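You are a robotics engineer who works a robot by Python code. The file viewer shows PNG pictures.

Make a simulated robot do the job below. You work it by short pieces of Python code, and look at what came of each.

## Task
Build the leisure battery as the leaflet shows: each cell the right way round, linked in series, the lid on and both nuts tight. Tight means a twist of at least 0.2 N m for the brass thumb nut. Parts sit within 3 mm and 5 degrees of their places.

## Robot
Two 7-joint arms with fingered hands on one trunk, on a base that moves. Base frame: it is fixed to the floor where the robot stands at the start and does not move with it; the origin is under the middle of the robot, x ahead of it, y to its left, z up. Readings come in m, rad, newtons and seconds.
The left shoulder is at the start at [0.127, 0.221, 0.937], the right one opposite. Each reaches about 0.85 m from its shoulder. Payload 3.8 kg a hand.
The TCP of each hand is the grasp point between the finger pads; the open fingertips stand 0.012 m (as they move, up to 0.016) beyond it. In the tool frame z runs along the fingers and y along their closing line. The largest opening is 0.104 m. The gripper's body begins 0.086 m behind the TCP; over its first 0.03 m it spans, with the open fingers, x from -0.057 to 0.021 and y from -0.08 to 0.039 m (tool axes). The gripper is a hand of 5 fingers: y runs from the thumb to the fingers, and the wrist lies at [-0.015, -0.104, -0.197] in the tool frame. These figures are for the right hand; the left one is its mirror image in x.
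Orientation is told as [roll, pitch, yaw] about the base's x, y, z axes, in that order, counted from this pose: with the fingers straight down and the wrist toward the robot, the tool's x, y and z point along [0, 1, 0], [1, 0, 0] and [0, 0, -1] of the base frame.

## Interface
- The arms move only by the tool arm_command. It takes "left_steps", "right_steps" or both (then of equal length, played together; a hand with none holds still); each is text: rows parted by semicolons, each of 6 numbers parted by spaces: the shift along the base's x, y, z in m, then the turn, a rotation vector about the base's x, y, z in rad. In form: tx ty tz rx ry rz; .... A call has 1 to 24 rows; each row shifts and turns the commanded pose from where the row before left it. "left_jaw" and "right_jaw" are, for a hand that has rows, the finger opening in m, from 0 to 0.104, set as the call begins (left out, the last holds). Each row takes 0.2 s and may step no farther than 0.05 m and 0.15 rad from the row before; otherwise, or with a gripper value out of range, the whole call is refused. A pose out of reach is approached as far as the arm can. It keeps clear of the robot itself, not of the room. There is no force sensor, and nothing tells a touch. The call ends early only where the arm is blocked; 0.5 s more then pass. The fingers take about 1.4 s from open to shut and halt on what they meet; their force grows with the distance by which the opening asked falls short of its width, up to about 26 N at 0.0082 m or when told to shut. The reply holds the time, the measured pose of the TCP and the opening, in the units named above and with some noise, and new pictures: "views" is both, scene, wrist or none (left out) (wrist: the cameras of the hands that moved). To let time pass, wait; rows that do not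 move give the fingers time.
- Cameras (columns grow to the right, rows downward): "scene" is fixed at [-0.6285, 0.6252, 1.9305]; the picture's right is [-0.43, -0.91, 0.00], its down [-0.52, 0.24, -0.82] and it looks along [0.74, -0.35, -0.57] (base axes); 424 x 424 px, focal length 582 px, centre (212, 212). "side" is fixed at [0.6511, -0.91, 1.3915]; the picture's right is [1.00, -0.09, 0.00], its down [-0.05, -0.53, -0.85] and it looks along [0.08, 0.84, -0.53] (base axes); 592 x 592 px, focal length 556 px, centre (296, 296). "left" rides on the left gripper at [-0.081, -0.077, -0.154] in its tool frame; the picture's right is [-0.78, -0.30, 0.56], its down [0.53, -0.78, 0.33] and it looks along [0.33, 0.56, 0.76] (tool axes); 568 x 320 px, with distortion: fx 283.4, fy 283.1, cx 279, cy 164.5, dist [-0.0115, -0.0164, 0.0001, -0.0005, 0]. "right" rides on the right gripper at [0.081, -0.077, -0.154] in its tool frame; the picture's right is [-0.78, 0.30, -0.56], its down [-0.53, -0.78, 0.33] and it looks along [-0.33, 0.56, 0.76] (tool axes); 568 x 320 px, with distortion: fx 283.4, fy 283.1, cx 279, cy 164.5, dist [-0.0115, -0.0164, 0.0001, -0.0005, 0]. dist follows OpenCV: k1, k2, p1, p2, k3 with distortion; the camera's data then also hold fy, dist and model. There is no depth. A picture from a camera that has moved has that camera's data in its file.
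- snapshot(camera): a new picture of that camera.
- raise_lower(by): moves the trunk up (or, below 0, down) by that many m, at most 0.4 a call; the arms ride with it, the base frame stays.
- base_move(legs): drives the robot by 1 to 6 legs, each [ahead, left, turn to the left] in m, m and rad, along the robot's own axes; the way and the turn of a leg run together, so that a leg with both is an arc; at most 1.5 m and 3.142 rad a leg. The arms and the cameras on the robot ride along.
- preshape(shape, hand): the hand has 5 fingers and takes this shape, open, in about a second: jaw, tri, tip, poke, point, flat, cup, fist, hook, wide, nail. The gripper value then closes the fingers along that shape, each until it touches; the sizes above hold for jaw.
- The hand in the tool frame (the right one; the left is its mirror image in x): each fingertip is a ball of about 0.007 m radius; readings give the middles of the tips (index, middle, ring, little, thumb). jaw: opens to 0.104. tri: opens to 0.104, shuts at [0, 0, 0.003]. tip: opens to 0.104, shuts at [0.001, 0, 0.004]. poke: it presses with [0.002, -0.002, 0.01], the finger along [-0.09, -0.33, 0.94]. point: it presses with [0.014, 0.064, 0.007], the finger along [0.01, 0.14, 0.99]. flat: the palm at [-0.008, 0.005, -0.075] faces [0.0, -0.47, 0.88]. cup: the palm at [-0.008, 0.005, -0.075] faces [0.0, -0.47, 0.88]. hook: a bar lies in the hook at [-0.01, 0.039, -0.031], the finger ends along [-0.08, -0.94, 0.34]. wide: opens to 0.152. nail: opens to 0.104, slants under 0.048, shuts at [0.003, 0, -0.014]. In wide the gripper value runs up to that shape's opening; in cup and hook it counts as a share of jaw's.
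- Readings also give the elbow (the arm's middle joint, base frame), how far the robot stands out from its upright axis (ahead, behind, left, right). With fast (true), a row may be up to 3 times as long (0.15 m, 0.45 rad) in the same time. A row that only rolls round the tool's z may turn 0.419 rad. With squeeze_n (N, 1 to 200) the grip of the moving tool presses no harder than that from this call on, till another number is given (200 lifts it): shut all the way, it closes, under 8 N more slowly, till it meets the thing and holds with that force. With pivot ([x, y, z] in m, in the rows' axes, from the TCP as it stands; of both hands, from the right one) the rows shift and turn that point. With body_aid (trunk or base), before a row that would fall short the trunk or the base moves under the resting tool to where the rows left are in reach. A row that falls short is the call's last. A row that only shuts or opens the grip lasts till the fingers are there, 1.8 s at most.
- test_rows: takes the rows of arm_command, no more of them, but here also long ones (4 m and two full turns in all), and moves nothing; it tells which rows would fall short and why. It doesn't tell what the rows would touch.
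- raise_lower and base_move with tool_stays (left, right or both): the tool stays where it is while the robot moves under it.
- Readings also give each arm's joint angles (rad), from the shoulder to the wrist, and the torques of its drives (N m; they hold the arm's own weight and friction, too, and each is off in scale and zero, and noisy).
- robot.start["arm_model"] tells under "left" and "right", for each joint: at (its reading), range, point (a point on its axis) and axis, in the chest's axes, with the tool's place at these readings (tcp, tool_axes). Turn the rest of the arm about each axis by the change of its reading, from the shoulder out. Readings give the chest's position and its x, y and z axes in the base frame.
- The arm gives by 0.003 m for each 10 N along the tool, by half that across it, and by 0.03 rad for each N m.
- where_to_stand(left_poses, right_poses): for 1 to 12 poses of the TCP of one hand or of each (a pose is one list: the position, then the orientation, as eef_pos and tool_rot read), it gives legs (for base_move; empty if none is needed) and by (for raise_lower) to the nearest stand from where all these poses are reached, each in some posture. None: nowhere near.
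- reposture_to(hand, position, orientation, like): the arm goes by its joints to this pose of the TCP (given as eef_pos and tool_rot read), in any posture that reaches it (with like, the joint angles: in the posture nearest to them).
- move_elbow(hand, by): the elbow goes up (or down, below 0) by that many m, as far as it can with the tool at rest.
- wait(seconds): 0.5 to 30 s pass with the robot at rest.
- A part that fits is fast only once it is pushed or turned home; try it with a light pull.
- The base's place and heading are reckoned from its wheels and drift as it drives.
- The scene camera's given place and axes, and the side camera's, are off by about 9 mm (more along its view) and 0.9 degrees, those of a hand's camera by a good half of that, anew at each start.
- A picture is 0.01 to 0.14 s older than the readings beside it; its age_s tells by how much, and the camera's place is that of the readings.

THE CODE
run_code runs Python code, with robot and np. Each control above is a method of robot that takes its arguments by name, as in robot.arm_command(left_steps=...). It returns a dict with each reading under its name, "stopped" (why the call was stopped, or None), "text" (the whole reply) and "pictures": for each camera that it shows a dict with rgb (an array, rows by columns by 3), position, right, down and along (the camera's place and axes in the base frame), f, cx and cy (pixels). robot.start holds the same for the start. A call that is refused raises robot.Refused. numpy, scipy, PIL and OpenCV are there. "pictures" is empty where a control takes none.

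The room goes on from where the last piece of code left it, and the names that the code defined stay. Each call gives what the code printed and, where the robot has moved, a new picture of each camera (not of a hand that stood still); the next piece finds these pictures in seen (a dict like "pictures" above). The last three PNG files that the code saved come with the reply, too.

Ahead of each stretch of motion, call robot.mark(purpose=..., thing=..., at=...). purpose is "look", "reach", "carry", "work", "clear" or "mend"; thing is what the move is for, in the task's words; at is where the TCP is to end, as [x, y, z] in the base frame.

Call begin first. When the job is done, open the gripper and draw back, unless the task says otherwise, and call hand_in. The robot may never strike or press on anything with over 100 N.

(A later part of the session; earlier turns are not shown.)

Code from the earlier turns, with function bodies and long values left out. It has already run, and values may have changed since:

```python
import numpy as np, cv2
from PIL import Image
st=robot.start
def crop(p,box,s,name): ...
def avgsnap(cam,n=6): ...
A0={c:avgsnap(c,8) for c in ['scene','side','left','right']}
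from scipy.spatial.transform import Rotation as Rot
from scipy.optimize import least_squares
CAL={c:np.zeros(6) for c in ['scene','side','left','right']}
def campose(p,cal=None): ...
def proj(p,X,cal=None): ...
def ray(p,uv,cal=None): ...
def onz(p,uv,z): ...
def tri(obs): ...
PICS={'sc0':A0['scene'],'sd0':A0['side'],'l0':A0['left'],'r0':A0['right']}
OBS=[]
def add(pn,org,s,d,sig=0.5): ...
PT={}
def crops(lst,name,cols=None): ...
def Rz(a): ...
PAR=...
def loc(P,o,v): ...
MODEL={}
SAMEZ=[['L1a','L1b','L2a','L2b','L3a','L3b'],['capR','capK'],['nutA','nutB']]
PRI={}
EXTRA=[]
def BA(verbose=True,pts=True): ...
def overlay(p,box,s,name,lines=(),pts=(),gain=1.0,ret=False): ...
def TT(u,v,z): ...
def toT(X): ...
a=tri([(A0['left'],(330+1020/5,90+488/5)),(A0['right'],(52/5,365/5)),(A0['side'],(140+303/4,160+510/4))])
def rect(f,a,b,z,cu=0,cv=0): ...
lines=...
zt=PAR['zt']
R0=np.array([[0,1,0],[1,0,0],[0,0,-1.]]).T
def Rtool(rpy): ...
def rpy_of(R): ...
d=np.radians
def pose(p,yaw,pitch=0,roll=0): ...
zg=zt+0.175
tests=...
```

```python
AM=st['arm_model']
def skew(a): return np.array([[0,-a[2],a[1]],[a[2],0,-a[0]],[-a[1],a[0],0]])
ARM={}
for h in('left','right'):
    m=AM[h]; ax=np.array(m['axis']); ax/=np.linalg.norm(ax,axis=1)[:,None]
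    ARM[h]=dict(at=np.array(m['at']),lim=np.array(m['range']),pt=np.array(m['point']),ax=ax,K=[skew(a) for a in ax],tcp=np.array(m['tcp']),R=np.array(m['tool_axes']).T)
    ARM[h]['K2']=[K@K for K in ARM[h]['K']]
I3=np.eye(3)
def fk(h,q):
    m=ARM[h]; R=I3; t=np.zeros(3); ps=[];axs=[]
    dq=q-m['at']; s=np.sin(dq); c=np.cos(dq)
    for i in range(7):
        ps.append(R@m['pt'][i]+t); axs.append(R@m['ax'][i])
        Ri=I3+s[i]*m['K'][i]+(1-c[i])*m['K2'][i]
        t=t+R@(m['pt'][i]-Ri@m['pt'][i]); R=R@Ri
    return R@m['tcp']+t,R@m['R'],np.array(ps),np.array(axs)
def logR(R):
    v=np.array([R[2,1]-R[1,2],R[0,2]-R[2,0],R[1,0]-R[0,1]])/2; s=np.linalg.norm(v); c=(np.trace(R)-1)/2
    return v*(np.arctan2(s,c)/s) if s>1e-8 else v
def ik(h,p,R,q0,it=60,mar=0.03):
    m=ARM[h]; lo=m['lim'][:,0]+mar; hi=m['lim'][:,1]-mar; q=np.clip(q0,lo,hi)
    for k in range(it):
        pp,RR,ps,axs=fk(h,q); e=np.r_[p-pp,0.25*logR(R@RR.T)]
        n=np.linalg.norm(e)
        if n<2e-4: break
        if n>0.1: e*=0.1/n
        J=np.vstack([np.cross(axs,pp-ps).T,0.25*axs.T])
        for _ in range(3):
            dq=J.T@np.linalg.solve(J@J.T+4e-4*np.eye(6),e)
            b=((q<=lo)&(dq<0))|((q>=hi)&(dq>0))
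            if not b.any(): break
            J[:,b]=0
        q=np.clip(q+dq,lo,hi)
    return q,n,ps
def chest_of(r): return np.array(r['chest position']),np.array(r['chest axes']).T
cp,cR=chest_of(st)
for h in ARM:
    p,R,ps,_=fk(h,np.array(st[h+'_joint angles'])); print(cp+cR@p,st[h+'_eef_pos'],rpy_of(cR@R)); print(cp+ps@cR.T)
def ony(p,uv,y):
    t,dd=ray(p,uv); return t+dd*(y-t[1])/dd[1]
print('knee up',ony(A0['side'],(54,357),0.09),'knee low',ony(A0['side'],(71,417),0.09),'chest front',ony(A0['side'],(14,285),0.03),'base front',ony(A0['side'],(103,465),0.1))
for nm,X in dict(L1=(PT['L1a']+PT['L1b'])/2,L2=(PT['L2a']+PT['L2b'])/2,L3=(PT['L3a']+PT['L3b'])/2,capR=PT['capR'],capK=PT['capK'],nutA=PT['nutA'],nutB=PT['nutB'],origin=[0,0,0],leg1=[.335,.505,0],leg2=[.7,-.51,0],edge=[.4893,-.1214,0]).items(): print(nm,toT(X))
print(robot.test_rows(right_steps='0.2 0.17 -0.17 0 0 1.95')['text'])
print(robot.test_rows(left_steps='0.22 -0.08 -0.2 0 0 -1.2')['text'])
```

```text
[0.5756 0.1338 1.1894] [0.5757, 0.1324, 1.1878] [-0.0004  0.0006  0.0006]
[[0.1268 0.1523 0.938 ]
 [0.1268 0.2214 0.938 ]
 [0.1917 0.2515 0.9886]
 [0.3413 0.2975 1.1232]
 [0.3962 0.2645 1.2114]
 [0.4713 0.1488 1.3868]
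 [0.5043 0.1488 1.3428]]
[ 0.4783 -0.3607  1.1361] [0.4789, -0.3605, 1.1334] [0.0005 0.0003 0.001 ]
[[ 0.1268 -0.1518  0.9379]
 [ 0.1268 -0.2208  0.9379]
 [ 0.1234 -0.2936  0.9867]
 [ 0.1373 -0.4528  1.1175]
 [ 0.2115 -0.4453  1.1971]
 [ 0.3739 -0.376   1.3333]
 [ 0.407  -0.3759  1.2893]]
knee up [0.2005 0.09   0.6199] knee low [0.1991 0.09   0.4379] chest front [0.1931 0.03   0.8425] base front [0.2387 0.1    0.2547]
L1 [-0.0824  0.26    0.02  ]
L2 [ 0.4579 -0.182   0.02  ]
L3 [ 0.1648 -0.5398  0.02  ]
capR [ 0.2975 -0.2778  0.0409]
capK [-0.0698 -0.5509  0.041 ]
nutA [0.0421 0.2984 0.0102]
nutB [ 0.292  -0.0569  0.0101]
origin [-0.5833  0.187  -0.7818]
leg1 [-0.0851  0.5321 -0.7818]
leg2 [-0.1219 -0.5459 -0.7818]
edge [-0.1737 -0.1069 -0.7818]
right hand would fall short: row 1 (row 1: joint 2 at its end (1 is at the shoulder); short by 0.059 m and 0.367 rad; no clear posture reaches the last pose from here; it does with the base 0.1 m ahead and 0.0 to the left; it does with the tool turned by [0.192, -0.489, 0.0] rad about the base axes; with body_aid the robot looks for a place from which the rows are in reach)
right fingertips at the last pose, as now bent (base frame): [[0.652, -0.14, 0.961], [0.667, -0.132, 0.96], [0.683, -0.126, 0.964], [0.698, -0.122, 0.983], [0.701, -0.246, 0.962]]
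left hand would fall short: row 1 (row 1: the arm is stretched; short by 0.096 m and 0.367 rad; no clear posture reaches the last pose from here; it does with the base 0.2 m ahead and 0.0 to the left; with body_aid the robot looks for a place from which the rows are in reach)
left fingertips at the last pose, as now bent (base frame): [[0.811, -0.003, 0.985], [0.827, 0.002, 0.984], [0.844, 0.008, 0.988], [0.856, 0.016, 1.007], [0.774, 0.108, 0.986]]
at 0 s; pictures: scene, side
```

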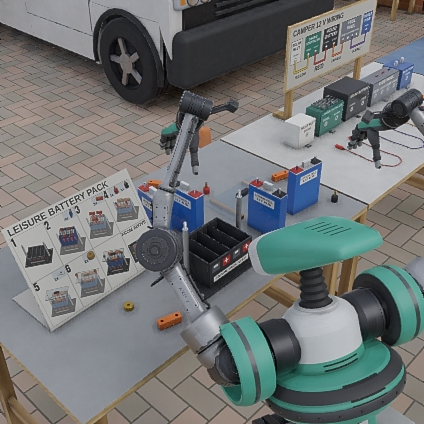

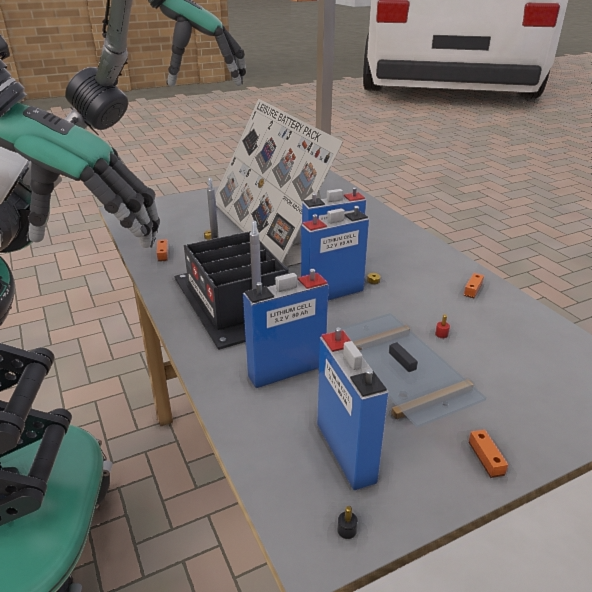

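```python
import time, itertools
rng=np.random.default_rng(0)
def Rg(yaw,tilt=0,pit=0):
    # yaw in deg; tilt about tool y (closing line), pit about tool x
    return Rz(d(yaw))@R0@Rot.from_rotvec([0,d(tilt),0]).as_matrix()@Rot.from_rotvec([d(pit),0,0]).as_matrix()
SEED={h:[np.array(st[h+'_joint angles']),np.array(st[('left' if h=='right' else 'right')+'_joint angles'])*np.array([1,1,-1,1,-1,1,-1])] for h in ARM}
def reach(h,p,R,cp,cR,mar=0.12):
    pc=cR.T@(p-cp); Rc=cR.T@R; best=(9,None,None)
    for q0 in SEED[h]:
        q,n,ps=ik(h,pc,Rc,q0,it=40,mar=mar)
        if n<best[0]: best=(n,q,cp+ps@cR.T)
        if n<1e-3: break
    return best
items=[('C','right',(-.004,-.245,.175),90,0),('Cup','right',(-.004,-.245,.39),90,0),('D','right',(-.007,-.442,.175),-6.5,0),('Dup','right',(-.007,-.3,.39),45,0),
('s1','right',(0,.066,.18),90,0),('s1up','right',(0,.066,.38),90,0),('s4','right',(0,-.066,.18),90,0),('s4up','right',(0,-.066,.39),90,0),
('A','right',(.232,.022,.175),84,0),('Aup','right',(.2,.022,.37),84,0),('B','right',(.185,-.066,.175),90,0),
('lB','left',(.185,-.066,.175),-90,0),('lBup','left',(.15,-.05,.37),-90,0),('lA','left',(.232,.022,.175),-96,0),('ls','left',(0,.022,.18),-90,0),
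('L1','left',(-.082,.26,.01),-16,0),('lf','left',(-.045,0,.19),0,0),('nutA','left',(.042,.298,.006),0,0),('lpost','left',(0,.112,.21),0,0),
('L3','right',(.165,-.54,.01),-16,0),('rb','right',(.045,-.044,.19),0,0),('capR','right',(.297,-.278,.01),0,0),('capK','right',(-.07,-.551,.01),0,0),('lid','right',(.169,-.328,.03),0,0),('nutB','right',(.292,-.057,.006),20,0),
('L2e','right',(.458,-.182,.01),33,0),('L2','right',(.458,-.182,.01),-57,0),('L2f','right',(.458,-.182,.01),123,0),('lL2','left',(.458,-.182,.01),-57,0)]
def evalstand(u,v,hd,zs,xs=0.0,items=items):
    cR=Rz(d(hd)); cp=np.array([u,v,zs-zt])+cR@np.array([xs-0.04,0,0])
    return {n:reach(h,np.array(p),Rg(y,t),cp,cR)[0] for n,h,p,y,t in items}
t0=time.time()
for u,v,hd,zs in itertools.product([-.35],[-.05,-.15],[0,25,50],[1.06,1.16]):
    e=evalstand(u,v,hd,zs)
    print(u,v,hd,zs,{k:round(x,3) for k,x in e.items() if x>1e-3})
print(time.time()-t0)
```

```text
-0.35 -0.05 0 1.06 {'s1': np.float64(0.078), 's1up': np.float64(0.106), 's4up': np.float64(0.024), 'A': np.float64(0.038), 'Aup': np.float64(0.038), 'B': np.float64(0.041), 'L1': np.float64(0.043), 'lf': np.float64(0.005), 'lpost': np.float64(0.002), 'rb': np.float64(0.042), 'L2e': np.float64(0.183), 'L2': np.float64(0.261), 'L2f': np.float64(0.296), 'lL2': np.float64(0.172)}
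-0.35 -0.05 0 1.16 {'s1': np.float64(0.096), 's1up': np.float64(0.08), 'A': np.float64(0.04), 'Aup': np.float64(0.041), 'B': np.float64(0.046), 'L1': np.float64(0.006), 'lf': np.float64(0.022), 'lpost': np.float64(0.025), 'rb': np.float64(0.015), 'capR': np.float64(0.01), 'L2e': np.float64(0.264), 'L2': np.float64(0.298), 'L2f': np.float64(0.329), 'lL2': np.float64(0.301)}
-0.35 -0.05 25 1.06 {'D': np.float64(0.018), 'Aup': np.float64(0.001), 'lB': np.float64(0.037), 'lBup': np.float64(0.048), 'lA': np.float64(0.065), 'L2e': np.float64(0.017), 'L2': np.float64(0.091), 'L2f': np.float64(0.173), 'lL2': np.float64(0.273)}
-0.35 -0.05 25 1.16 {'D': np.float64(0.031), 'A': np.float64(0.01), 'lB': np.float64(0.033), 'lBup': np.float64(0.023), 'lA': np.float64(0.061), 'rb': np.float64(0.007), 'L2e': np.float64(0.029), 'L2': np.float64(0.153), 'L2f': np.float64(0.278), 'lL2': np.float64(0.294)}
-0.35 -0.05 50 1.06 {'C': np.float64(0.015), 'D': np.float64(0.004), 'Dup': np.float64(0.008), 's1': np.float64(0.012), 's4': np.float64(0.049), 'lB': np.float64(0.134), 'lBup': np.float64(0.124), 'lA': np.float64(0.156), 'rb': np.float64(0.055), 'L2f': np.float64(0.202), 'lL2': np.float64(0.436)}
-0.35 -0.05 50 1.16 {'C': np.float64(0.027), 'D': np.float64(0.016), 's1': np.float64(0.026), 's4': np.float64(0.065), 'lB': np.float64(0.138), 'lBup': np.float64(0.11), 'lA': np.float64(0.191), 'rb': np.float64(0.078), 'L2f': np.float64(0.09), 'lL2': np.float64(0.583)}
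-0.35 -0.15 0 1.06 {'D': np.float64(0.013), 's1': np.float64(0.158), 's1up': np.float64(0.176), 's4': np.float64(0.054), 's4up': np.float64(0.087), 'A': np.float64(0.133), 'Aup': np.float64(0.134), 'B': np.float64(0.061), 'lf': np.float64(0.036), 'rb': np.float64(0.118), 'capK': np.float64(0.009), 'L2e': np.float64(0.26), 'L2': np.float64(0.296), 'L2f': np.float64(0.326), 'lL2': np.float64(0.218)}
-0.35 -0.15 0 1.16 {'D': np.float64(0.027), 's1': np.float64(0.177), 's1up': np.float64(0.156), 's4': np.float64(0.071), 's4up': np.float64(0.058), 'A': np.float64(0.231), 'Aup': np.float64(0.188), 'B': np.float64(0.064), 'lf': np.float64(0.057), 'lpost': np.float64(0.023), 'rb': np.float64(0.02), 'nutB': np.float64(0.01), 'L2e': np.float64(0.302), 'L2': np.float64(0.233), 'L2f': np.float64(0.359), 'lL2': np.float64(0.296)}
-0.35 -0.15 25 1.06 {'D': np.float64(0.065), 's1': np.float64(0.035), 's1up': np.float64(0.142), 'A': np.float64(0.028), 'Aup': np.float64(0.004), 'lB': np.float64(0.022), 'lBup': np.float64(0.109), 'lA': np.float64(0.21), 'rb': np.float64(0.021), 'capK': np.float64(0.032), 'L2e': np.float64(0.019), 'L2': np.float64(0.062), 'L2f': np.float64(0.179), 'lL2': np.float64(0.217)}
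-0.35 -0.15 25 1.16 {'C': np.float64(0.012), 'D': np.float64(0.084), 'Dup': np.float64(0.001), 's1': np.float64(0.052), 's1up': np.float64(0.039), 'A': np.float64(0.033), 'Aup': np.float64(0.034), 'lB': np.float64(0.017), 'lBup': np.float64(0.011), 'lA': np.float64(0.15), 'rb': np.float64(0.028), 'L2e': np.float64(0.054), 'L2': np.float64(0.142), 'L2f': np.float64(0.18), 'lL2': np.float64(0.231)}
-0.35 -0.15 50 1.06 {'C': np.float64(0.05), 'D': np.float64(0.07), 's4': np.float64(0.024), 'lB': np.float64(0.111), 'lBup': np.float64(0.111), 'lA': np.float64(0.147), 'lid': np.float64(0.022), 'L2f': np.float64(0.126), 'lL2': np.float64(0.448)}
-0.35 -0.15 50 1.16 {'C': np.float64(0.063), 'D': np.float64(0.087), 'Dup': np.float64(0.026), 's4': np.float64(0.04), 'lB': np.float64(0.113), 'lBup': np.float64(0.092), 'lA': np.float64(0.146), 'rb': np.float64(0.015), 'L2f': np.float64(0.22), 'lL2': np.float64(0.572)}
3.965811252593994
at 0 s; pictures: none, as the robot has not moved
```

```python
for h in ARM:
    p,R,ps,axs=fk(h,np.zeros(7)); print(h,p,'\n',R,'\n',ps,'\n',axs)
```

```text
left [ 0.0046  0.206  -0.8403] 
 [[-0.0002  0.7989 -0.6016]
 [ 1.      0.0001 -0.0002]
 [-0.0001 -0.6016 -0.7989]] 
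 [[ 0.0396  0.1521  0.0001]
 [ 0.0396  0.2212  0.0001]
 [ 0.0397  0.2212 -0.0875]
 [ 0.0694  0.2211 -0.2919]
 [ 0.0398  0.2211 -0.3968]
 [ 0.0398  0.2211 -0.6199]
 [ 0.0398  0.2211 -0.6748]] 
 [[ 0.     -1.      0.0001]
 [ 1.     -0.      0.0003]
 [-0.0002  0.0002  1.    ]
 [ 0.     -1.      0.0001]
 [-0.0003  0.0001  1.    ]
 [ 0.0001 -1.      0.0001]
 [-0.0004  0.0001  1.    ]]
right [ 0.0045 -0.206  -0.8403] 
 [[ 0.      0.7987 -0.6016]
 [ 1.     -0.      0.0001]
 [ 0.     -0.6016 -0.7987]] 
 [[ 0.0396 -0.152   0.0001]
 [ 0.0396 -0.221   0.0001]
 [ 0.0396 -0.221  -0.0876]
 [ 0.0692 -0.221  -0.292 ]
 [ 0.0397 -0.221  -0.3969]
 [ 0.0397 -0.2211 -0.6199]
 [ 0.0398 -0.2211 -0.675 ]] 
 [[ 0.     -1.      0.0001]
 [-1.      0.     -0.0003]
 [ 0.0003 -0.0001 -1.    ]
 [ 0.     -1.      0.    ]
 [ 0.0003 -0.     -1.    ]
 [ 0.0001 -1.     -0.    ]
 [ 0.0003  0.     -1.    ]]
at 0 s; pictures: none, as the robot has not moved
```

```python
import warnings; warnings.filterwarnings('ignore')
Z0={h:fk(h,np.zeros(7)) for h in ARM}
PSI=np.radians(np.arange(-180,180,4.))
def wrap(a): return (a+np.pi)%(2*np.pi)-np.pi
def aik(h,p,R):
    # chest frame; returns q (N,7), elbow (N,3), stretch excess
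    p0,Rz0,ps,_=Z0[h]; sg=1 if h=='left' else -1
    S=ps[1]; W=p+R@Rz0.T@(ps[5]-p0); w=W-S; L=np.linalg.norm(w)
    a=np.array([.0297,0,-.292]); b=np.array([-.0297,0,-.328]); la,lb=np.linalg.norm(a),np.linalg.norm(b)
    c=(L*L-la*la-lb*lb)/(2*la*lb)
    if abs(c)>1: return None,None,L
    q4=np.arccos(c)+np.arctan(.0297/.292)+np.arctan(.0297/.328)
    R4=Rot.from_rotvec([0,-q4,0]).as_matrix(); w0=a+R4@b
    n=w/L; n0=w0/np.linalg.norm(w0); ax=np.cross(n0,n); s=np.linalg.norm(ax)
    Rb=Rot.from_rotvec(ax/s*np.arctan2(s,n0@n))
    R3=Rot.from_rotvec(PSI[:,None]*n)*Rb
    e=R3.as_euler('YXZ'); e2=np.c_[e[:,0]+np.pi,np.pi-e[:,1],e[:,2]+np.pi]
    Rw=(R3*Rot.from_matrix(R4)).inv()*Rot.from_matrix(R@Rz0.T)
    g=Rw.as_euler('ZYZ'); g2=np.c_[g[:,0]+np.pi,-g[:,1],g[:,2]+np.pi]
    Q=[];E=[]
    for ee in(e,e2):
        for gg in(g,g2):
            Q.append(wrap(np.c_[-ee[:,0],sg*ee[:,1],sg*ee[:,2],np.full(len(PSI),q4),sg*gg[:,0],-gg[:,1],sg*gg[:,2]])); E.append(S+R3.apply(a))
    return np.vstack(Q),np.vstack(E),L
def margin(h,p,R,cp,cR,full=False,br=None):
    Q,E,L=aik(h,cR.T@(p-cp),cR.T@R)
    if Q is None: return (-(L-.62)*10,None,None) if full else -(L-.62)*10
    lim=ARM[h]['lim']; m=np.minimum(Q-lim[:,0],lim[:,1]-Q).min(1)
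    m=np.minimum(m,(.622-L)*10)
    if br is not None: m=np.where(np.sign(Q[:,5])==br,m,-3)
    i=m.argmax()
    return (m[i],Q[i],cp+cR@E[i]) if full else m[i]
for h in ARM:
    m,q,E=margin(h,np.array(st[h+'_eef_pos']),R0,cp,cR,True); print(m,q,fk(h,q)[0],cR.T@(np.array(st[h+'_eef_pos'])-cp))
def evalstand(u,v,hd,zs,xs=0.0,items=items,bow=0):
    cR=Rz(d(hd))@Rot.from_rotvec([0,bow,0]).as_matrix(); cp=np.array([u,v,zs-zt])+Rz(d(hd))@np.array([xs,0,0])-cR@np.array([.0396,0,0])
    return {n:margin(h,np.array(p),Rg(y,t),cp,cR,br=-1) for n,h,p,y,t in items}
for u,v,hd,zs in itertools.product([-.35],[0.05,-.05,-.15],[0,25,45],[1.06,1.16,1.26]):
    e=evalstand(u,v,hd,zs)
    print(u,v,hd,zs,' '.join('%s:%.2f'%(k,x) for k,x in e.items() if x<0.15))
```

```text
0.13428739577529392 [ 2.8328  0.4094 -1.4162  1.0285  1.6031 -1.8559  0.637 ] [0.344  0.1323 0.4138] [0.3442 0.1322 0.4138]
0.3862707608865299 [ 0.5316  2.1794  0.6342  1.5282  2.082  -1.5924  0.3083] [ 0.2785 -0.3607  0.3241] [ 0.2788 -0.3607  0.3242]
-0.35 0.05 0 1.06 Aup:-0.11 lBup:-0.09 lA:-0.12 L1:-0.22 L2e:-1.16 L2:-1.25 L2f:-2.65 lL2:-2.26
-0.35 0.05 0 1.16 lA:-0.05 L1:-0.02 lpost:0.13 L2e:-1.33 L2:-1.41 L2f:-2.79 lL2:-2.40
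-0.35 0.05 0 1.26 lA:-0.14 capR:0.03 nutB:0.05 L2e:-1.62 L2:-1.70 L2f:-3.03 lL2:-2.66
-0.35 0.05 25 1.06 s4:0.14 lB:-0.64 lBup:-0.82 lA:-0.99 L1:0.10 rb:-0.03 L2e:-0.27 L2:-0.31 L2f:-1.75 lL2:-3.04
-0.35 0.05 25 1.16 s4:0.08 lB:-0.58 lBup:-0.47 lA:-0.93 rb:-0.12 L2e:-0.46 L2:-0.49 L2f:-1.90 lL2:-3.17
-0.35 0.05 25 1.26 s4:0.14 lB:-0.66 lBup:-0.25 lA:-1.00 rb:-0.05 L2e:-0.78 L2:-0.81 L2f:-2.17 lL2:-3.40
-0.35 0.05 45 1.06 C:0.10 Cup:0.01 Dup:0.10 s1:-0.03 s4:-0.04 lB:-1.12 lBup:-1.27 lA:-1.54 rb:-0.25 L2f:-1.21 lL2:-3.48
-0.35 0.05 45 1.16 C:0.15 Cup:0.14 s1:-0.11 s4:-0.11 lB:-1.06 lBup:-0.94 lA:-1.49 rb:-0.37 L2e:0.07 L2f:-1.37 lL2:-3.61
-0.35 0.05 45 1.26 Cup:0.13 s1:-0.03 s1up:-0.03 s4:-0.03 s4up:-0.02 lB:-1.14 lBup:-0.74 lA:-1.56 rb:-0.28 L2e:-0.30 L2:-0.22 L2f:-1.66 lL2:-3.83
-0.35 -0.05 0 1.06 A:-0.00 Aup:-0.32 lA:0.05 L1:-0.08 lf:0.09 lpost:0.11 L2e:-1.12 L2:-1.41 L2f:-2.60 lL2:-1.89
-0.35 -0.05 0 1.16 A:0.07 Aup:0.07 lA:0.12 L1:0.09 lf:0.01 lpost:0.00 L2e:-1.29 L2:-1.57 L2f:-2.74 lL2:-2.04
-0.35 -0.05 0 1.26 A:-0.04 lA:0.03 lf:0.07 lpost:0.03 nutB:-0.16 L2e:-1.58 L2:-1.84 L2f:-2.99 lL2:-2.30
-0.35 -0.05 25 1.06 D:0.03 lB:-0.40 lBup:-0.60 lA:-0.88 L2e:-0.19 L2:-0.46 L2f:-1.67 lL2:-2.72
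-0.35 -0.05 25 1.16 C:0.13 D:-0.03 s4:0.12 lB:-0.33 lBup:-0.24 lA:-0.82 rb:0.09 L2e:-0.38 L2:-0.64 L2f:-1.83 lL2:-2.86
-0.35 -0.05 25 1.26 D:0.05 Dup:0.01 lB:-0.42 lBup:-0.05 lA:-0.90 rb:0.14 L2e:-0.71 L2:-0.95 L2f:-2.10 lL2:-3.10
-0.35 -0.05 45 1.06 C:0.06 D:0.07 Dup:0.12 s1:0.13 s4:-0.06 lB:-0.96 lBup:-1.13 lA:-1.50 rb:-0.08 L2f:-1.07 lL2:-3.23
-0.35 -0.05 45 1.16 C:-0.00 D:0.01 s1:0.06 s4:-0.14 lB:-0.90 lBup:-0.79 lA:-1.45 rb:-0.18 L2:0.06 L2f:-1.23 lL2:-3.36
-0.35 -0.05 45 1.26 C:0.08 Cup:0.08 D:0.08 Dup:-0.03 s1:0.13 s1up:0.13 s4:-0.06 s4up:-0.04 lB:-0.98 lBup:-0.59 lA:-1.52 rb:-0.11 L2e:-0.15 L2:-0.31 L2f:-1.52 lL2:-3.58
-0.35 -0.15 0 1.06 D:0.06 A:-0.40 Aup:-0.68 lA:0.05 lf:-0.05 lpost:0.12 capK:0.08 nutB:0.08 L2e:-1.22 L2:-1.69 L2f:-2.67 lL2:-1.63
-0.35 -0.15 0 1.16 D:-0.01 A:-0.33 Aup:-0.32 lA:0.12 lf:-0.15 lpost:0.01 nutB:-0.14 L2e:-1.38 L2:-1.84 L2f:-2.81 lL2:-1.78
-0.35 -0.15 0 1.26 D:0.07 A:-0.41 Aup:-0.11 lA:0.03 lf:-0.08 lpost:0.04 capR:0.11 nutB:-0.48 L2e:-1.67 L2:-2.11 L2f:-3.05 lL2:-2.06
-0.35 -0.15 25 1.06 C:0.12 D:-0.19 lB:-0.30 lBup:-0.54 lA:-0.91 capK:-0.03 L2e:-0.27 L2:-0.75 L2f:-1.72 lL2:-2.51
-0.35 -0.15 25 1.16 C:0.06 D:-0.27 Dup:0.11 lB:-0.24 lBup:-0.17 lA:-0.85 capK:0.13 L2e:-0.45 L2:-0.92 L2f:-1.87 lL2:-2.65
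-0.35 -0.15 25 1.26 C:0.13 Cup:0.14 D:-0.17 Dup:-0.11 lB:-0.32 lBup:0.07 lA:-0.93 L2e:-0.78 L2:-1.22 L2f:-2.14 lL2:-2.89
-0.35 -0.15 45 1.06 C:-0.07 D:-0.22 s4:0.06 lB:-0.93 lBup:-1.13 lA:-1.59 capK:0.07 lid:0.05 L2:0.01 L2f:-1.06 lL2:-3.08
-0.35 -0.15 45 1.16 C:-0.14 D:-0.31 Dup:0.02 s4:-0.00 lB:-0.87 lBup:-0.79 lA:-1.53 rb:0.11 L2:-0.20 L2f:-1.23 lL2:-3.20
-0.35 -0.15 45 1.26 C:-0.06 Cup:-0.05 D:-0.20 Dup:-0.24 s4:0.07 s4up:0.08 lB:-0.95 lBup:-0.59 lA:-1.61 L2e:-0.16 L2:-0.54 L2f:-1.52 lL2:-3.44
at 0 s; pictures: none, as the robot has not moved
```

```python
def chest_at(u,v,hd,zs,xs=0.0,bow=0):
    cR=Rz(d(hd))@Rot.from_rotvec([0,bow,0]).as_matrix(); cp=np.array([u,v,zs-zt])+Rz(d(hd))@np.array([xs,0,0])-cR@np.array([.0396,0,0]); return cp,cR
print(Rg(90,20)[:,2],Rg(90,-20)[:,2])
cells=[('C',(-.004,-.245,.175),90),('Cup',(-.004,-.245,.39),90),('D',(-.007,-.442,.175),-6.5),('Dup',(-.007,-.3,.39),45),
('s1',(0,.066,.18),90),('s1up',(0,.066,.3),90),('s4',(0,-.066,.18),90),('s4up',(0,-.066,.39),90),
('A',(.232,.022,.175),84),('Aup',(.2,.022,.37),84),('B',(.185,-.066,.175),90)]
res=[]
for u,v,hd,zs in itertools.product([-.35,-.38],[0.15,.1,0.05,0,-.05],[0,8,16,24,32],[1.08,1.16,1.24]):
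    c=chest_at(u,v,hd,zs)
    e={n:margin('right',np.array(p),Rg(y),*c,br=-1) for n,p,y in cells}
    res.append((min(e.values()),u,v,hd,zs,min(e,key=e.get)))
for r in sorted(res)[::-1][:15]: print(r)
```

```text
[-0.342   0.     -0.9397] [ 0.342  -0.     -0.9397]
(np.float64(0.3531568285151976), -0.35, 0.1, 8, 1.24, 's1up')
(np.float64(0.3470020751599532), -0.38, 0.1, 16, 1.24, 's1up')
(np.float64(0.3452956139803862), -0.35, 0.05, 8, 1.24, 's4')
(np.float64(0.3450457550925168), -0.38, 0.05, 16, 1.24, 's4')
(np.float64(0.3218694120785037), -0.35, 0.15, 8, 1.24, 's1up')
(np.float64(0.31928206452864094), -0.38, 0.15, 16, 1.24, 's1up')
(np.float64(0.3115246481225322), -0.38, 0.1, 8, 1.16, 'Cup')
(np.float64(0.30798094480840055), -0.35, 0.05, 8, 1.16, 's4')
(np.float64(0.3077268376817446), -0.38, 0.05, 16, 1.16, 's4')
(np.float64(0.3061000930002391), -0.35, 0.1, 8, 1.16, 'Cup')
(np.float64(0.3050870214265551), -0.38, 0.1, 16, 1.16, 'Cup')
(np.float64(0.3048479000027837), -0.35, 0.1, 0, 1.16, 'Cup')
(np.float64(0.3045660054467947), -0.38, 0.05, 8, 1.16, 'A')
(np.float64(0.30206045590642105), -0.38, 0.15, 8, 1.24, 'A')
(np.float64(0.2950615958909797), -0.35, 0.15, 0, 1.24, 'A')
at 0 s; pictures: none, as the robot has not moved
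```

```python
robot.mark(purpose='reach',thing='cell',at=[0.698,-0.187,0.957])
S=robot.raise_lower(by=0.23)
print(S['text'])
```

```text
time: 3.5
left_eef_pos: [0.577, 0.133, 1.4165]
left_tool_rot: [0.005, 0.004, -0.004]
left_width: 0.1041
left_shape: jaw
left_fingertips: [[-0.0056, 0.0586, 0.0025], [0.0109, 0.0592, 0.0044], [0.0281, 0.06, 0.0002], [0.0428, 0.0569, -0.0188], [0.0002, -0.059, 0.0015]]
left_joint angles: [2.152, 0.117, -0.737, 0.665, 0.798, -1.908, 0.342]
left_joint torques: [24.5, 1.07, 1.89, 2.6, -0.2, 0.82, -0.09]
left_elbow: [0.2799, 0.2322, 1.3621]
right_eef_pos: [0.48, -0.3621, 1.3633]
right_tool_rot: [0.0, 0.006, 0.002]
right_width: 0.1038
right_shape: jaw
right_fingertips: [[0.0058, 0.0578, 0.0028], [-0.0108, 0.0586, 0.0047], [-0.0279, 0.0586, -0.0001], [-0.0428, 0.0574, -0.0194], [0.0002, -0.0592, 0.0023]]
right_joint angles: [-0.094, 2.279, 0.667, 1.367, 2.087, -1.41, 0.244]
right_joint torques: [9.5, 6.37, 8.47, -3.89, -0.08, 0.78, -0.08]
right_elbow: [0.0939, -0.431, 1.3986]
trunk travel left (down, up): [-0.28, 0.176]
robot x, y, heading: [-0.0019, 0.0007, 0.001]
stands out: [0.654, 0.316, 0.311, 0.504]
chest position: [-0.0035, -0.0002, 1.2055]
chest axes: [[0.9962, 0.0001, -0.0867], [0.0, 1.0, 0.0002], [0.0867, -0.0002, 0.9962]]
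at 3 s; pictures: scene, right, left, side
```

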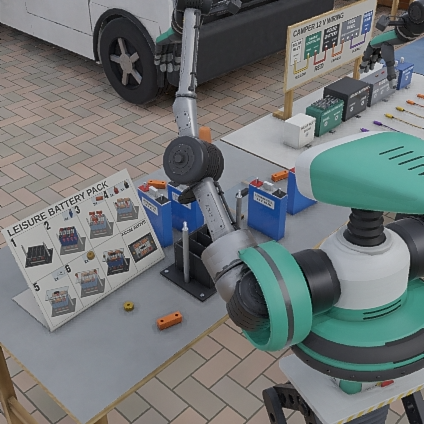

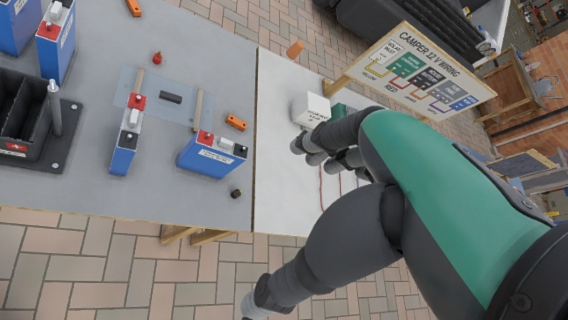

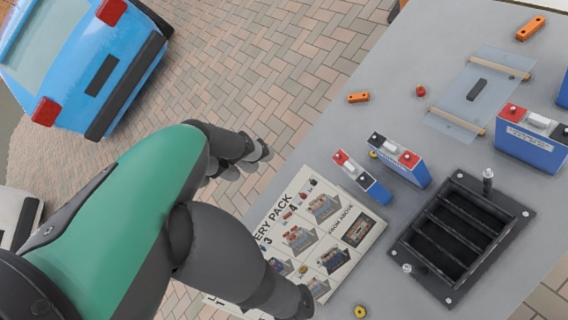

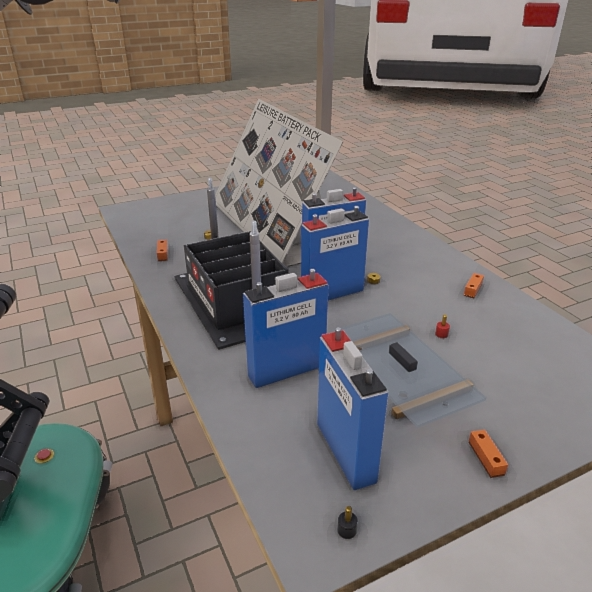

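```python
def snap(cam,name,n=4):
    p=avgsnap(cam,n); p['cam']=cam; PICS[name]=p; return p
l1=snap('left','l1'); r1=snap('right','r1'); sc1=snap('scene','sc1'); sd1=snap('side','sd1')
print('knee up',ony(sd1,(16,291),0.09),'knee low',ony(sd1,(49,400),0.09))
for z in (0.8,0.85,0.9): print(z,onz(sc1,(280,362),z),onz(sc1,(347,422),z))
names=['Ar','Ab','Br','Bb','Cr','Cb','Dr','Db','pL','pR','bBL','bBR','bFL','bFR','L1a','L1b','L2a','L2b','L3a','L3b','capR','capK','nutA','nutB']
overlay(l1,(320,0,568,320),4,'a.png',pts=[PT[n] for n in names])
overlay(r1,(0,0,270,220),5,'b.png',pts=[PT[n] for n in names])
crop(sc1,(0,160,170,340),6,'c.png')
```

```text
knee up [0.1641 0.09   0.7932] knee low [0.1612 0.09   0.4952]
0.8 [0.1829 0.0589 0.8   ] [-0.0288  0.0096  0.8   ]
0.85 [0.147  0.0839 0.85  ] [-0.0554  0.0368  0.85  ]
0.9 [0.1111 0.1088 0.9   ] [-0.082  0.064  0.9  ]
at 3 s; pictures: a.png, b.png, c.png
```

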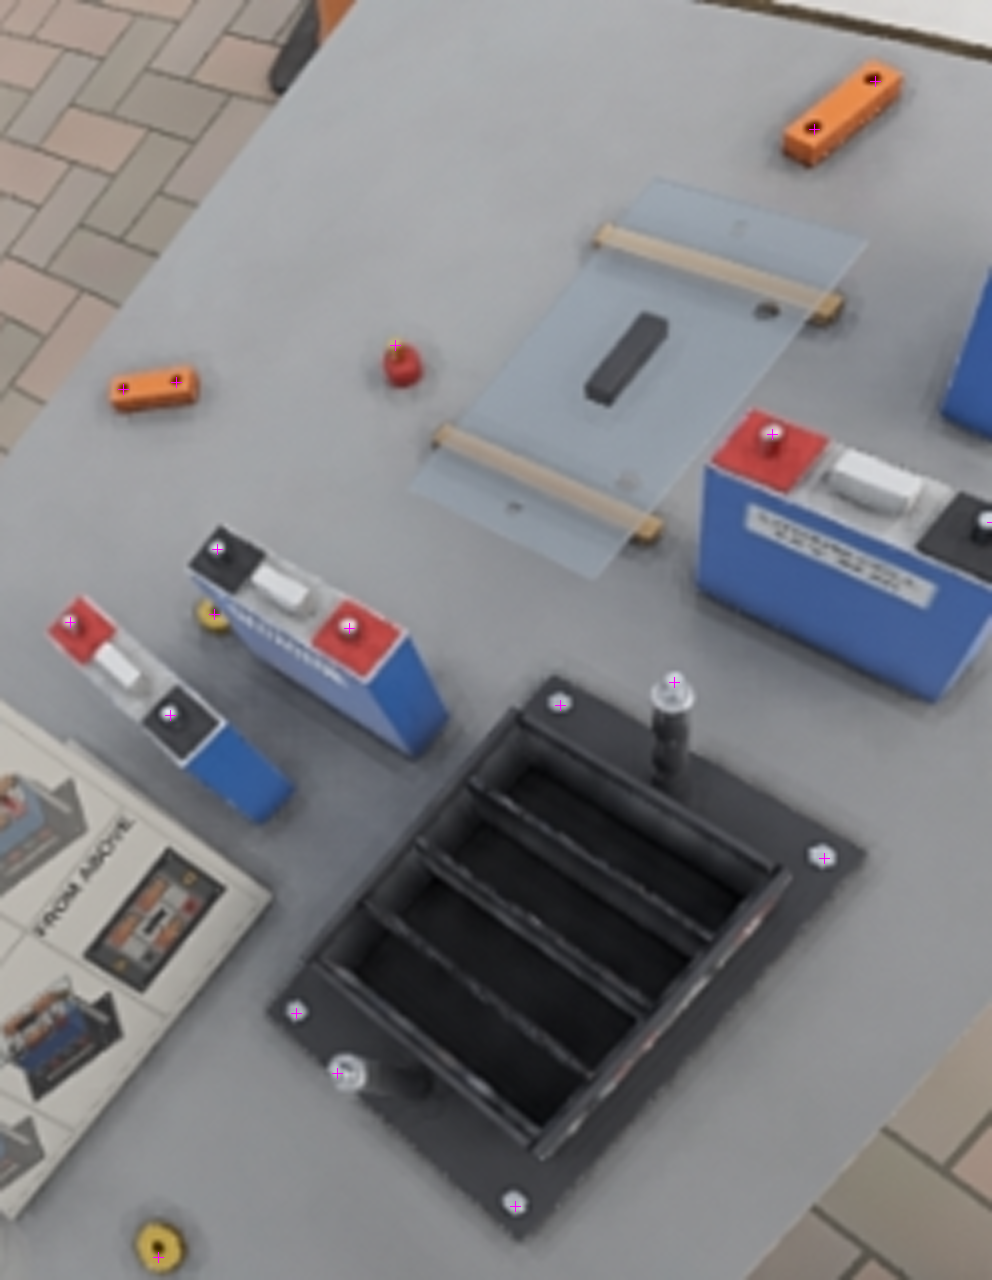

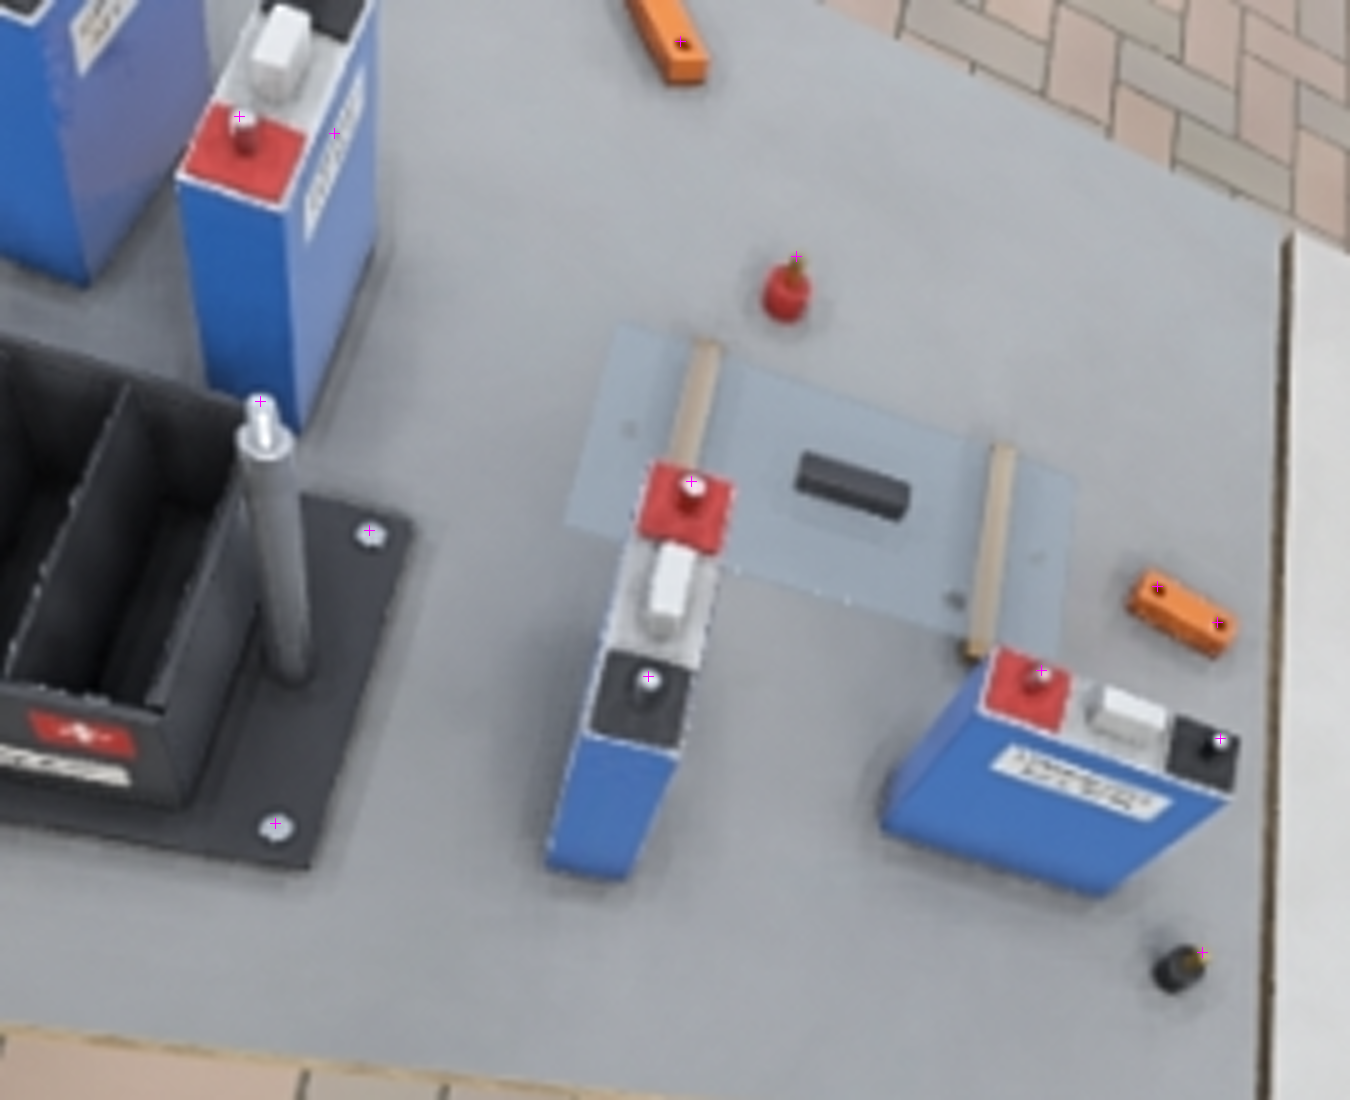

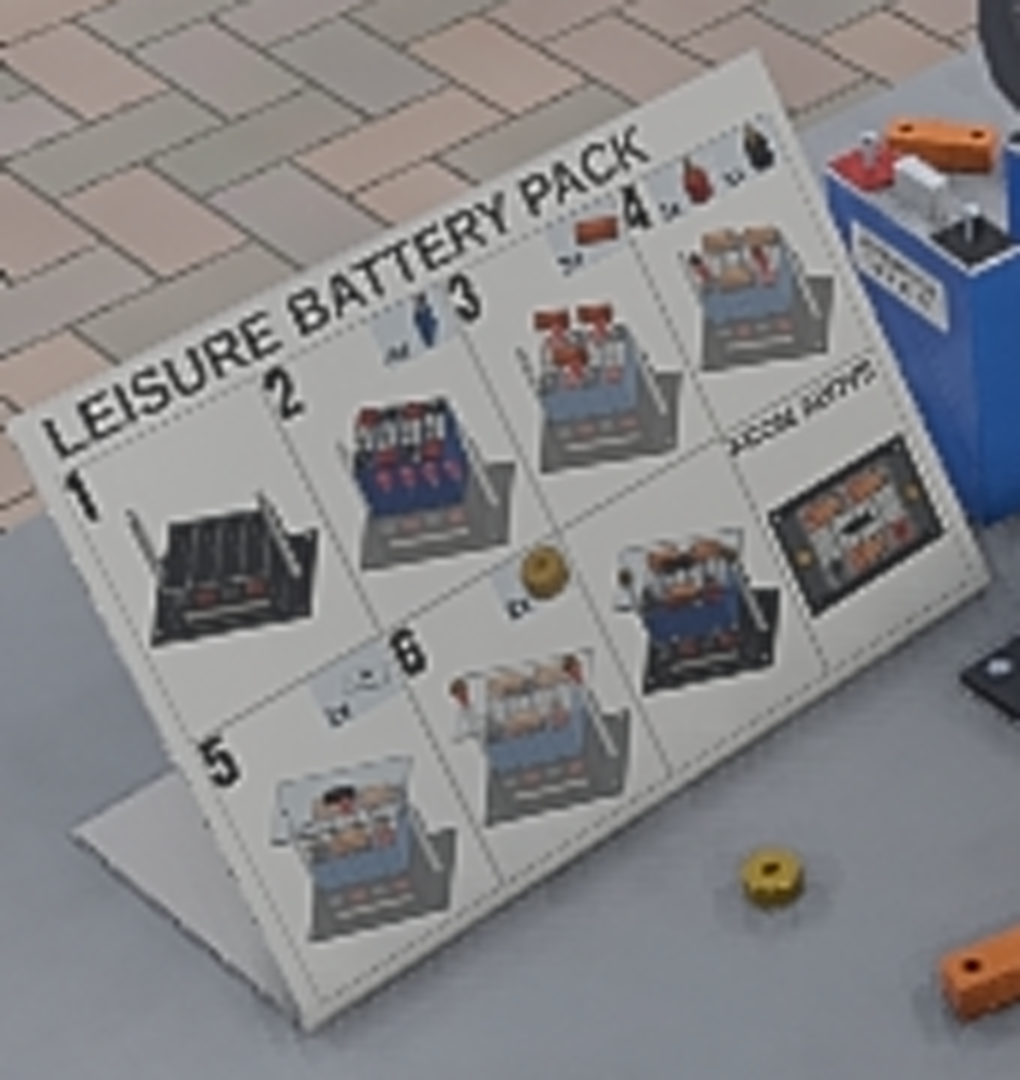

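```python
add('l1',(320,0),4,dict(L3b=(872,78),L3a=(812,127),L2a=(123,388),L2b=(175,380),capR=(395,342),Cr=(772,432),Bb=(216,548),Br=(349,626),Ar=(69,622),Ab=(169,713),bBR=(560,703),bFR=(822,856),bBL=(296,1011),bFL=(514,1203),nutA=(158,1248)),0.6)
add('r1',(0,0),5,dict(L2b=(683,44),Br=(241,120),capR=(797,259),pR=(261,405),sR=(266,440),bBR=(371,535),bFR=(276,828),Cr=(693,486),Cb=(649,680),Dr=(1042,673),Db=(1221,741),L3a=(1159,590),L3b=(1219,625),capK=(1204,956)),0.6)
BA()
zt=PAR['zt']
ZS=1.202; XS=0.036; BOW=0.0868
def ch(u,v,hd,zs=ZS): return chest_at(u,v,hd,zs,XS,BOW)
res=[]
for u,v,hd in itertools.product([-.39,-.41],[0.15,.1,0.05,0,-.05],[0,4,8,12,16,20,24]):
    c=ch(u,v,hd)
    e={n:margin('right',np.array(p),Rg(y),*c,br=-1) for n,p,y in cells}
    o={n:margin(h,np.array(p),Rg(y,t),*c,br=-1) for n,h,p,y,t in items if n in('L1','lf','nutA','lpost','L3','rb','capR','capK','lid','nutB')}
    res.append((round(min(e.values()),2),u,v,hd,min(e,key=e.get),' '.join('%s:%.2f'%(k,x) for k,x in o.items() if x<0.2)))
for r in sorted(res)[::-1][:25]: print(r)
```

```text
scene [ 0.0014  0.0002 -0.      0.0013 -0.0034 -0.0047] [0.0046 0.0042 0.006  0.0022 0.0027 0.0029]
side [ 0.      0.0001 -0.0029 -0.0064 -0.0062 -0.0081] [0.0036 0.003  0.0038 0.0016 0.0028 0.0019]
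left [-0.002  -0.0055 -0.001  -0.0051  0.0015  0.0065] [0.0024 0.0029 0.003  0.002  0.0014 0.0024]
right [-0.004   0.0033 -0.0006  0.0049 -0.0036  0.0057] [0.0028 0.0024 0.003  0.0023 0.0018 0.0026]
zt 0.7811(0.0032); cl 0.0641(0.0003); cw 0.0172(0.0002); ch 0.1616(0.0008); sh 0.1829(0.0008); ss 0.0451(0.0003); tl 0.0160(0.0003); tw 0.0051(0.0003); th 0.1838(0.0009); A_x 0.8193(0.0033); A_y 0.1494(0.0030); A_a 15.81deg(0.46); B_x 0.8078(0.0031); B_y 0.0494(0.0029); B_a 201.56deg(0.37); C_x 0.6979(0.0029); C_y -0.1866(0.0027); C_a 21.81deg(0.31); D_x 0.7688(0.0030); D_y -0.3709(0.0029); D_a 105.30deg(0.31); T_x 0.6113(0.0029); T_y 0.0428(0.0027); T_a 21.69deg(0.19); bu 0.0750(0.0003); bv 0.1250(0.0005); bz 0.0084(0.0010); pv 0.1122(0.0005); pz 0.2174(0.0011); sz 0.1959(0.0011)
L1a [0.4367 0.2756 0.8009] [0.0033 0.0031 0.0032]
L1b [0.4409 0.2319 0.801 ] [0.0032 0.0031 0.0032]
L2a [1.117  0.0611 0.801 ] [0.0039 0.0036 0.0032]
L2b [1.0922 0.0251 0.801 ] [0.0038 0.0035 0.0032]
L3a [ 0.9627 -0.3758  0.801 ] [0.0034 0.0033 0.0032]
L3b [ 0.9671 -0.4197  0.801 ] [0.0035 0.0033 0.0032]
capK [ 0.7505 -0.495   0.822 ] [0.0031 0.0031 0.0032]
capR [ 0.9909 -0.1054  0.8219] [0.0035 0.0032 0.0032]
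nutA [0.5418 0.3352 0.7909] [0.0035 0.0031 0.0034]
nutB [0.9039 0.0981 0.7908] [0.0036 0.0033 0.0034]
res sc0 Dr [ 0.1705 -1.0834]
rms 0.5304666815013249
(np.float64(0.39), -0.39, 0.05, 4, 'A', 'L1:0.14 lpost:0.19 rb:0.18')
(np.float64(0.37), -0.39, 0.1, 4, 'Cup', 'L1:0.13 L3:0.13 rb:0.13')
(np.float64(0.36), -0.41, 0.1, 12, 'Cup', 'L3:0.13 rb:0.09')
(np.float64(0.36), -0.41, 0.1, 8, 'Cup', 'L3:0.07 rb:0.15 capR:0.18')
(np.float64(0.36), -0.41, 0.05, 12, 's4', 'rb:0.14')
(np.float64(0.35), -0.39, 0.1, 8, 's4', 'L1:0.17 L3:0.20 rb:0.08')
(np.float64(0.35), -0.41, 0.05, 8, 'A', 'rb:0.20')
(np.float64(0.34), -0.39, 0.05, 8, 's4', 'L1:0.17 rb:0.13')
(np.float64(0.32), -0.39, 0.15, 4, 'Cup', 'L1:0.16 L3:-0.24 rb:0.11 capR:0.07')
(np.float64(0.32), -0.41, 0.1, 16, 's1', 'L3:0.18 rb:0.04')
(np.float64(0.31), -0.39, 0.15, 8, 'Cup', 'L3:-0.18 rb:0.06 capR:0.18')
(np.float64(0.31), -0.41, 0.15, 8, 'Cup', 'L3:-0.30 rb:0.13 capR:0.01')
(np.float64(0.3), -0.39, 0.15, 0, 'A', 'L1:0.12 L3:-0.31 rb:0.17 capR:-0.07')
(np.float64(0.3), -0.39, 0.1, 12, 's4', 'rb:0.02')
(np.float64(0.3), -0.41, 0.15, 16, 's1', 'lf:0.13 L3:-0.20 rb:0.02')
(np.float64(0.3), -0.41, 0.15, 12, 'Cup', 'lf:0.19 L3:-0.24 rb:0.08 capR:0.12')
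(np.float64(0.3), -0.41, 0.05, 16, 's4', 'rb:0.08')
(np.float64(0.29), -0.39, 0.1, 0, 'A', 'L1:0.10 L3:0.05 rb:0.19 capR:0.10')
(np.float64(0.28), -0.39, 0.15, 12, 's1', 'lf:0.19 L3:-0.13 rb:0.00')
(np.float64(0.28), -0.39, 0.05, 12, 's4', 'rb:0.07')
(np.float64(0.27), -0.39, 0, 4, 'D', 'L1:0.17 lf:0.20 lpost:0.11')
(np.float64(0.27), -0.41, 0.1, 20, 's1', 'rb:-0.02')
(np.float64(0.27), -0.41, 0, 12, 'D', '')
(np.float64(0.26), -0.41, 0, 8, 'A', '')
(np.float64(0.25), -0.39, 0.1, 16, 's1', 'rb:-0.03')
at 3 s; pictures: none, as the robot has not moved
```

```python
L2c=toT((PT['L2a']+PT['L2b'])/2); dd=PT['L2a']-PT['L2b']; L2ang=np.degrees(np.arctan2(dd[1],dd[0])-PAR['T_a']); print(L2c,L2ang)
print(Rg(-57,15)[:,2],Rg(-57,-15)[:,2])
res=[]
for hd in [-45,-55,-65,-75,-90]:
    u=-0.174-(0.17*abs(np.cos(d(hd)))+0.11*abs(np.sin(d(hd))))-0.035
    for v in [-0.05,-0.1,-.15,-.2]:
        c=ch(u,v,hd)
        print(hd,round(u,3),v,[round(margin('left',np.array([L2c[0],L2c[1],.011]),Rg(L2ang-90,t),*c,br=-1),2) for t in (0,10,15,20,30)])
```

```text
[ 0.4585 -0.182   0.0199] 33.738114557845215
[ 0.2171  0.141  -0.9659] [-0.2171 -0.141  -0.9659]
-45 -0.407 -0.05 [np.float64(-0.73), np.float64(-0.52), np.float64(-0.43), np.float64(-0.34), np.float64(-0.21)]
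-45 -0.407 -0.1 [np.float64(-0.63), np.float64(-0.4), np.float64(-0.3), np.float64(-0.2), np.float64(-0.05)]
-45 -0.407 -0.15 [np.float64(-0.56), np.float64(-0.31), np.float64(-0.2), np.float64(-0.1), np.float64(0.09)]
-45 -0.407 -0.2 [np.float64(-0.53), np.float64(-0.27), np.float64(-0.15), np.float64(-0.04), np.float64(0.17)]
-55 -0.397 -0.05 [np.float64(-0.38), np.float64(-0.16), np.float64(-0.06), np.float64(0.05), np.float64(0.18)]
-55 -0.397 -0.1 [np.float64(-0.29), np.float64(-0.06), np.float64(0.07), np.float64(0.17), np.float64(0.32)]
-55 -0.397 -0.15 [np.float64(-0.25), np.float64(0.03), np.float64(0.14), np.float64(0.25), np.float64(0.42)]
-55 -0.397 -0.2 [np.float64(-0.24), np.float64(0.05), np.float64(0.17), np.float64(0.29), np.float64(0.48)]
-65 -0.381 -0.05 [np.float64(-0.03), np.float64(0.22), np.float64(0.32), np.float64(0.41), np.float64(0.55)]
-65 -0.381 -0.1 [np.float64(0.04), np.float64(0.29), np.float64(0.4), np.float64(0.5), np.float64(0.67)]
-65 -0.381 -0.15 [np.float64(0.06), np.float64(0.33), np.float64(0.45), np.float64(0.56), np.float64(0.74)]
-65 -0.381 -0.2 [np.float64(0.04), np.float64(0.32), np.float64(0.45), np.float64(0.57), np.float64(0.76)]
-75 -0.359 -0.05 [np.float64(0.3), np.float64(0.54), np.float64(0.65), np.float64(0.74), np.float64(0.89)]
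-75 -0.359 -0.1 [np.float64(0.33), np.float64(0.59), np.float64(0.7), np.float64(0.81), np.float64(0.98)]
-75 -0.359 -0.15 [np.float64(0.32), np.float64(0.59), np.float64(0.72), np.float64(0.83), np.float64(0.94)]
-75 -0.359 -0.2 [np.float64(0.26), np.float64(0.55), np.float64(0.68), np.float64(0.8), np.float64(0.91)]
-90 -0.319 -0.05 [np.float64(0.69), np.float64(0.9), np.float64(0.87), np.float64(0.84), np.float64(0.79)]
-90 -0.319 -0.1 [np.float64(0.67), np.float64(0.85), np.float64(0.82), np.float64(0.79), np.float64(0.73)]
-90 -0.319 -0.15 [np.float64(0.6), np.float64(0.81), np.float64(0.8), np.float64(0.76), np.float64(0.7)]
-90 -0.319 -0.2 [np.float64(0.49), np.float64(0.78), np.float64(0.8), np.float64(0.77), np.float64(0.7)]
at 3 s; pictures: none, as the robot has not moved
```

```python
crops([(sc1,(240,330,424,424),5),(sd1,(0,260,120,560),3)],'a.png')
crop(l1,(335,75,405,115),14,'b.png')
crop(sd1,(450,260,500,310),14,'c.png')
```

```text
at 3 s; pictures: a.png, b.png, c.png
```

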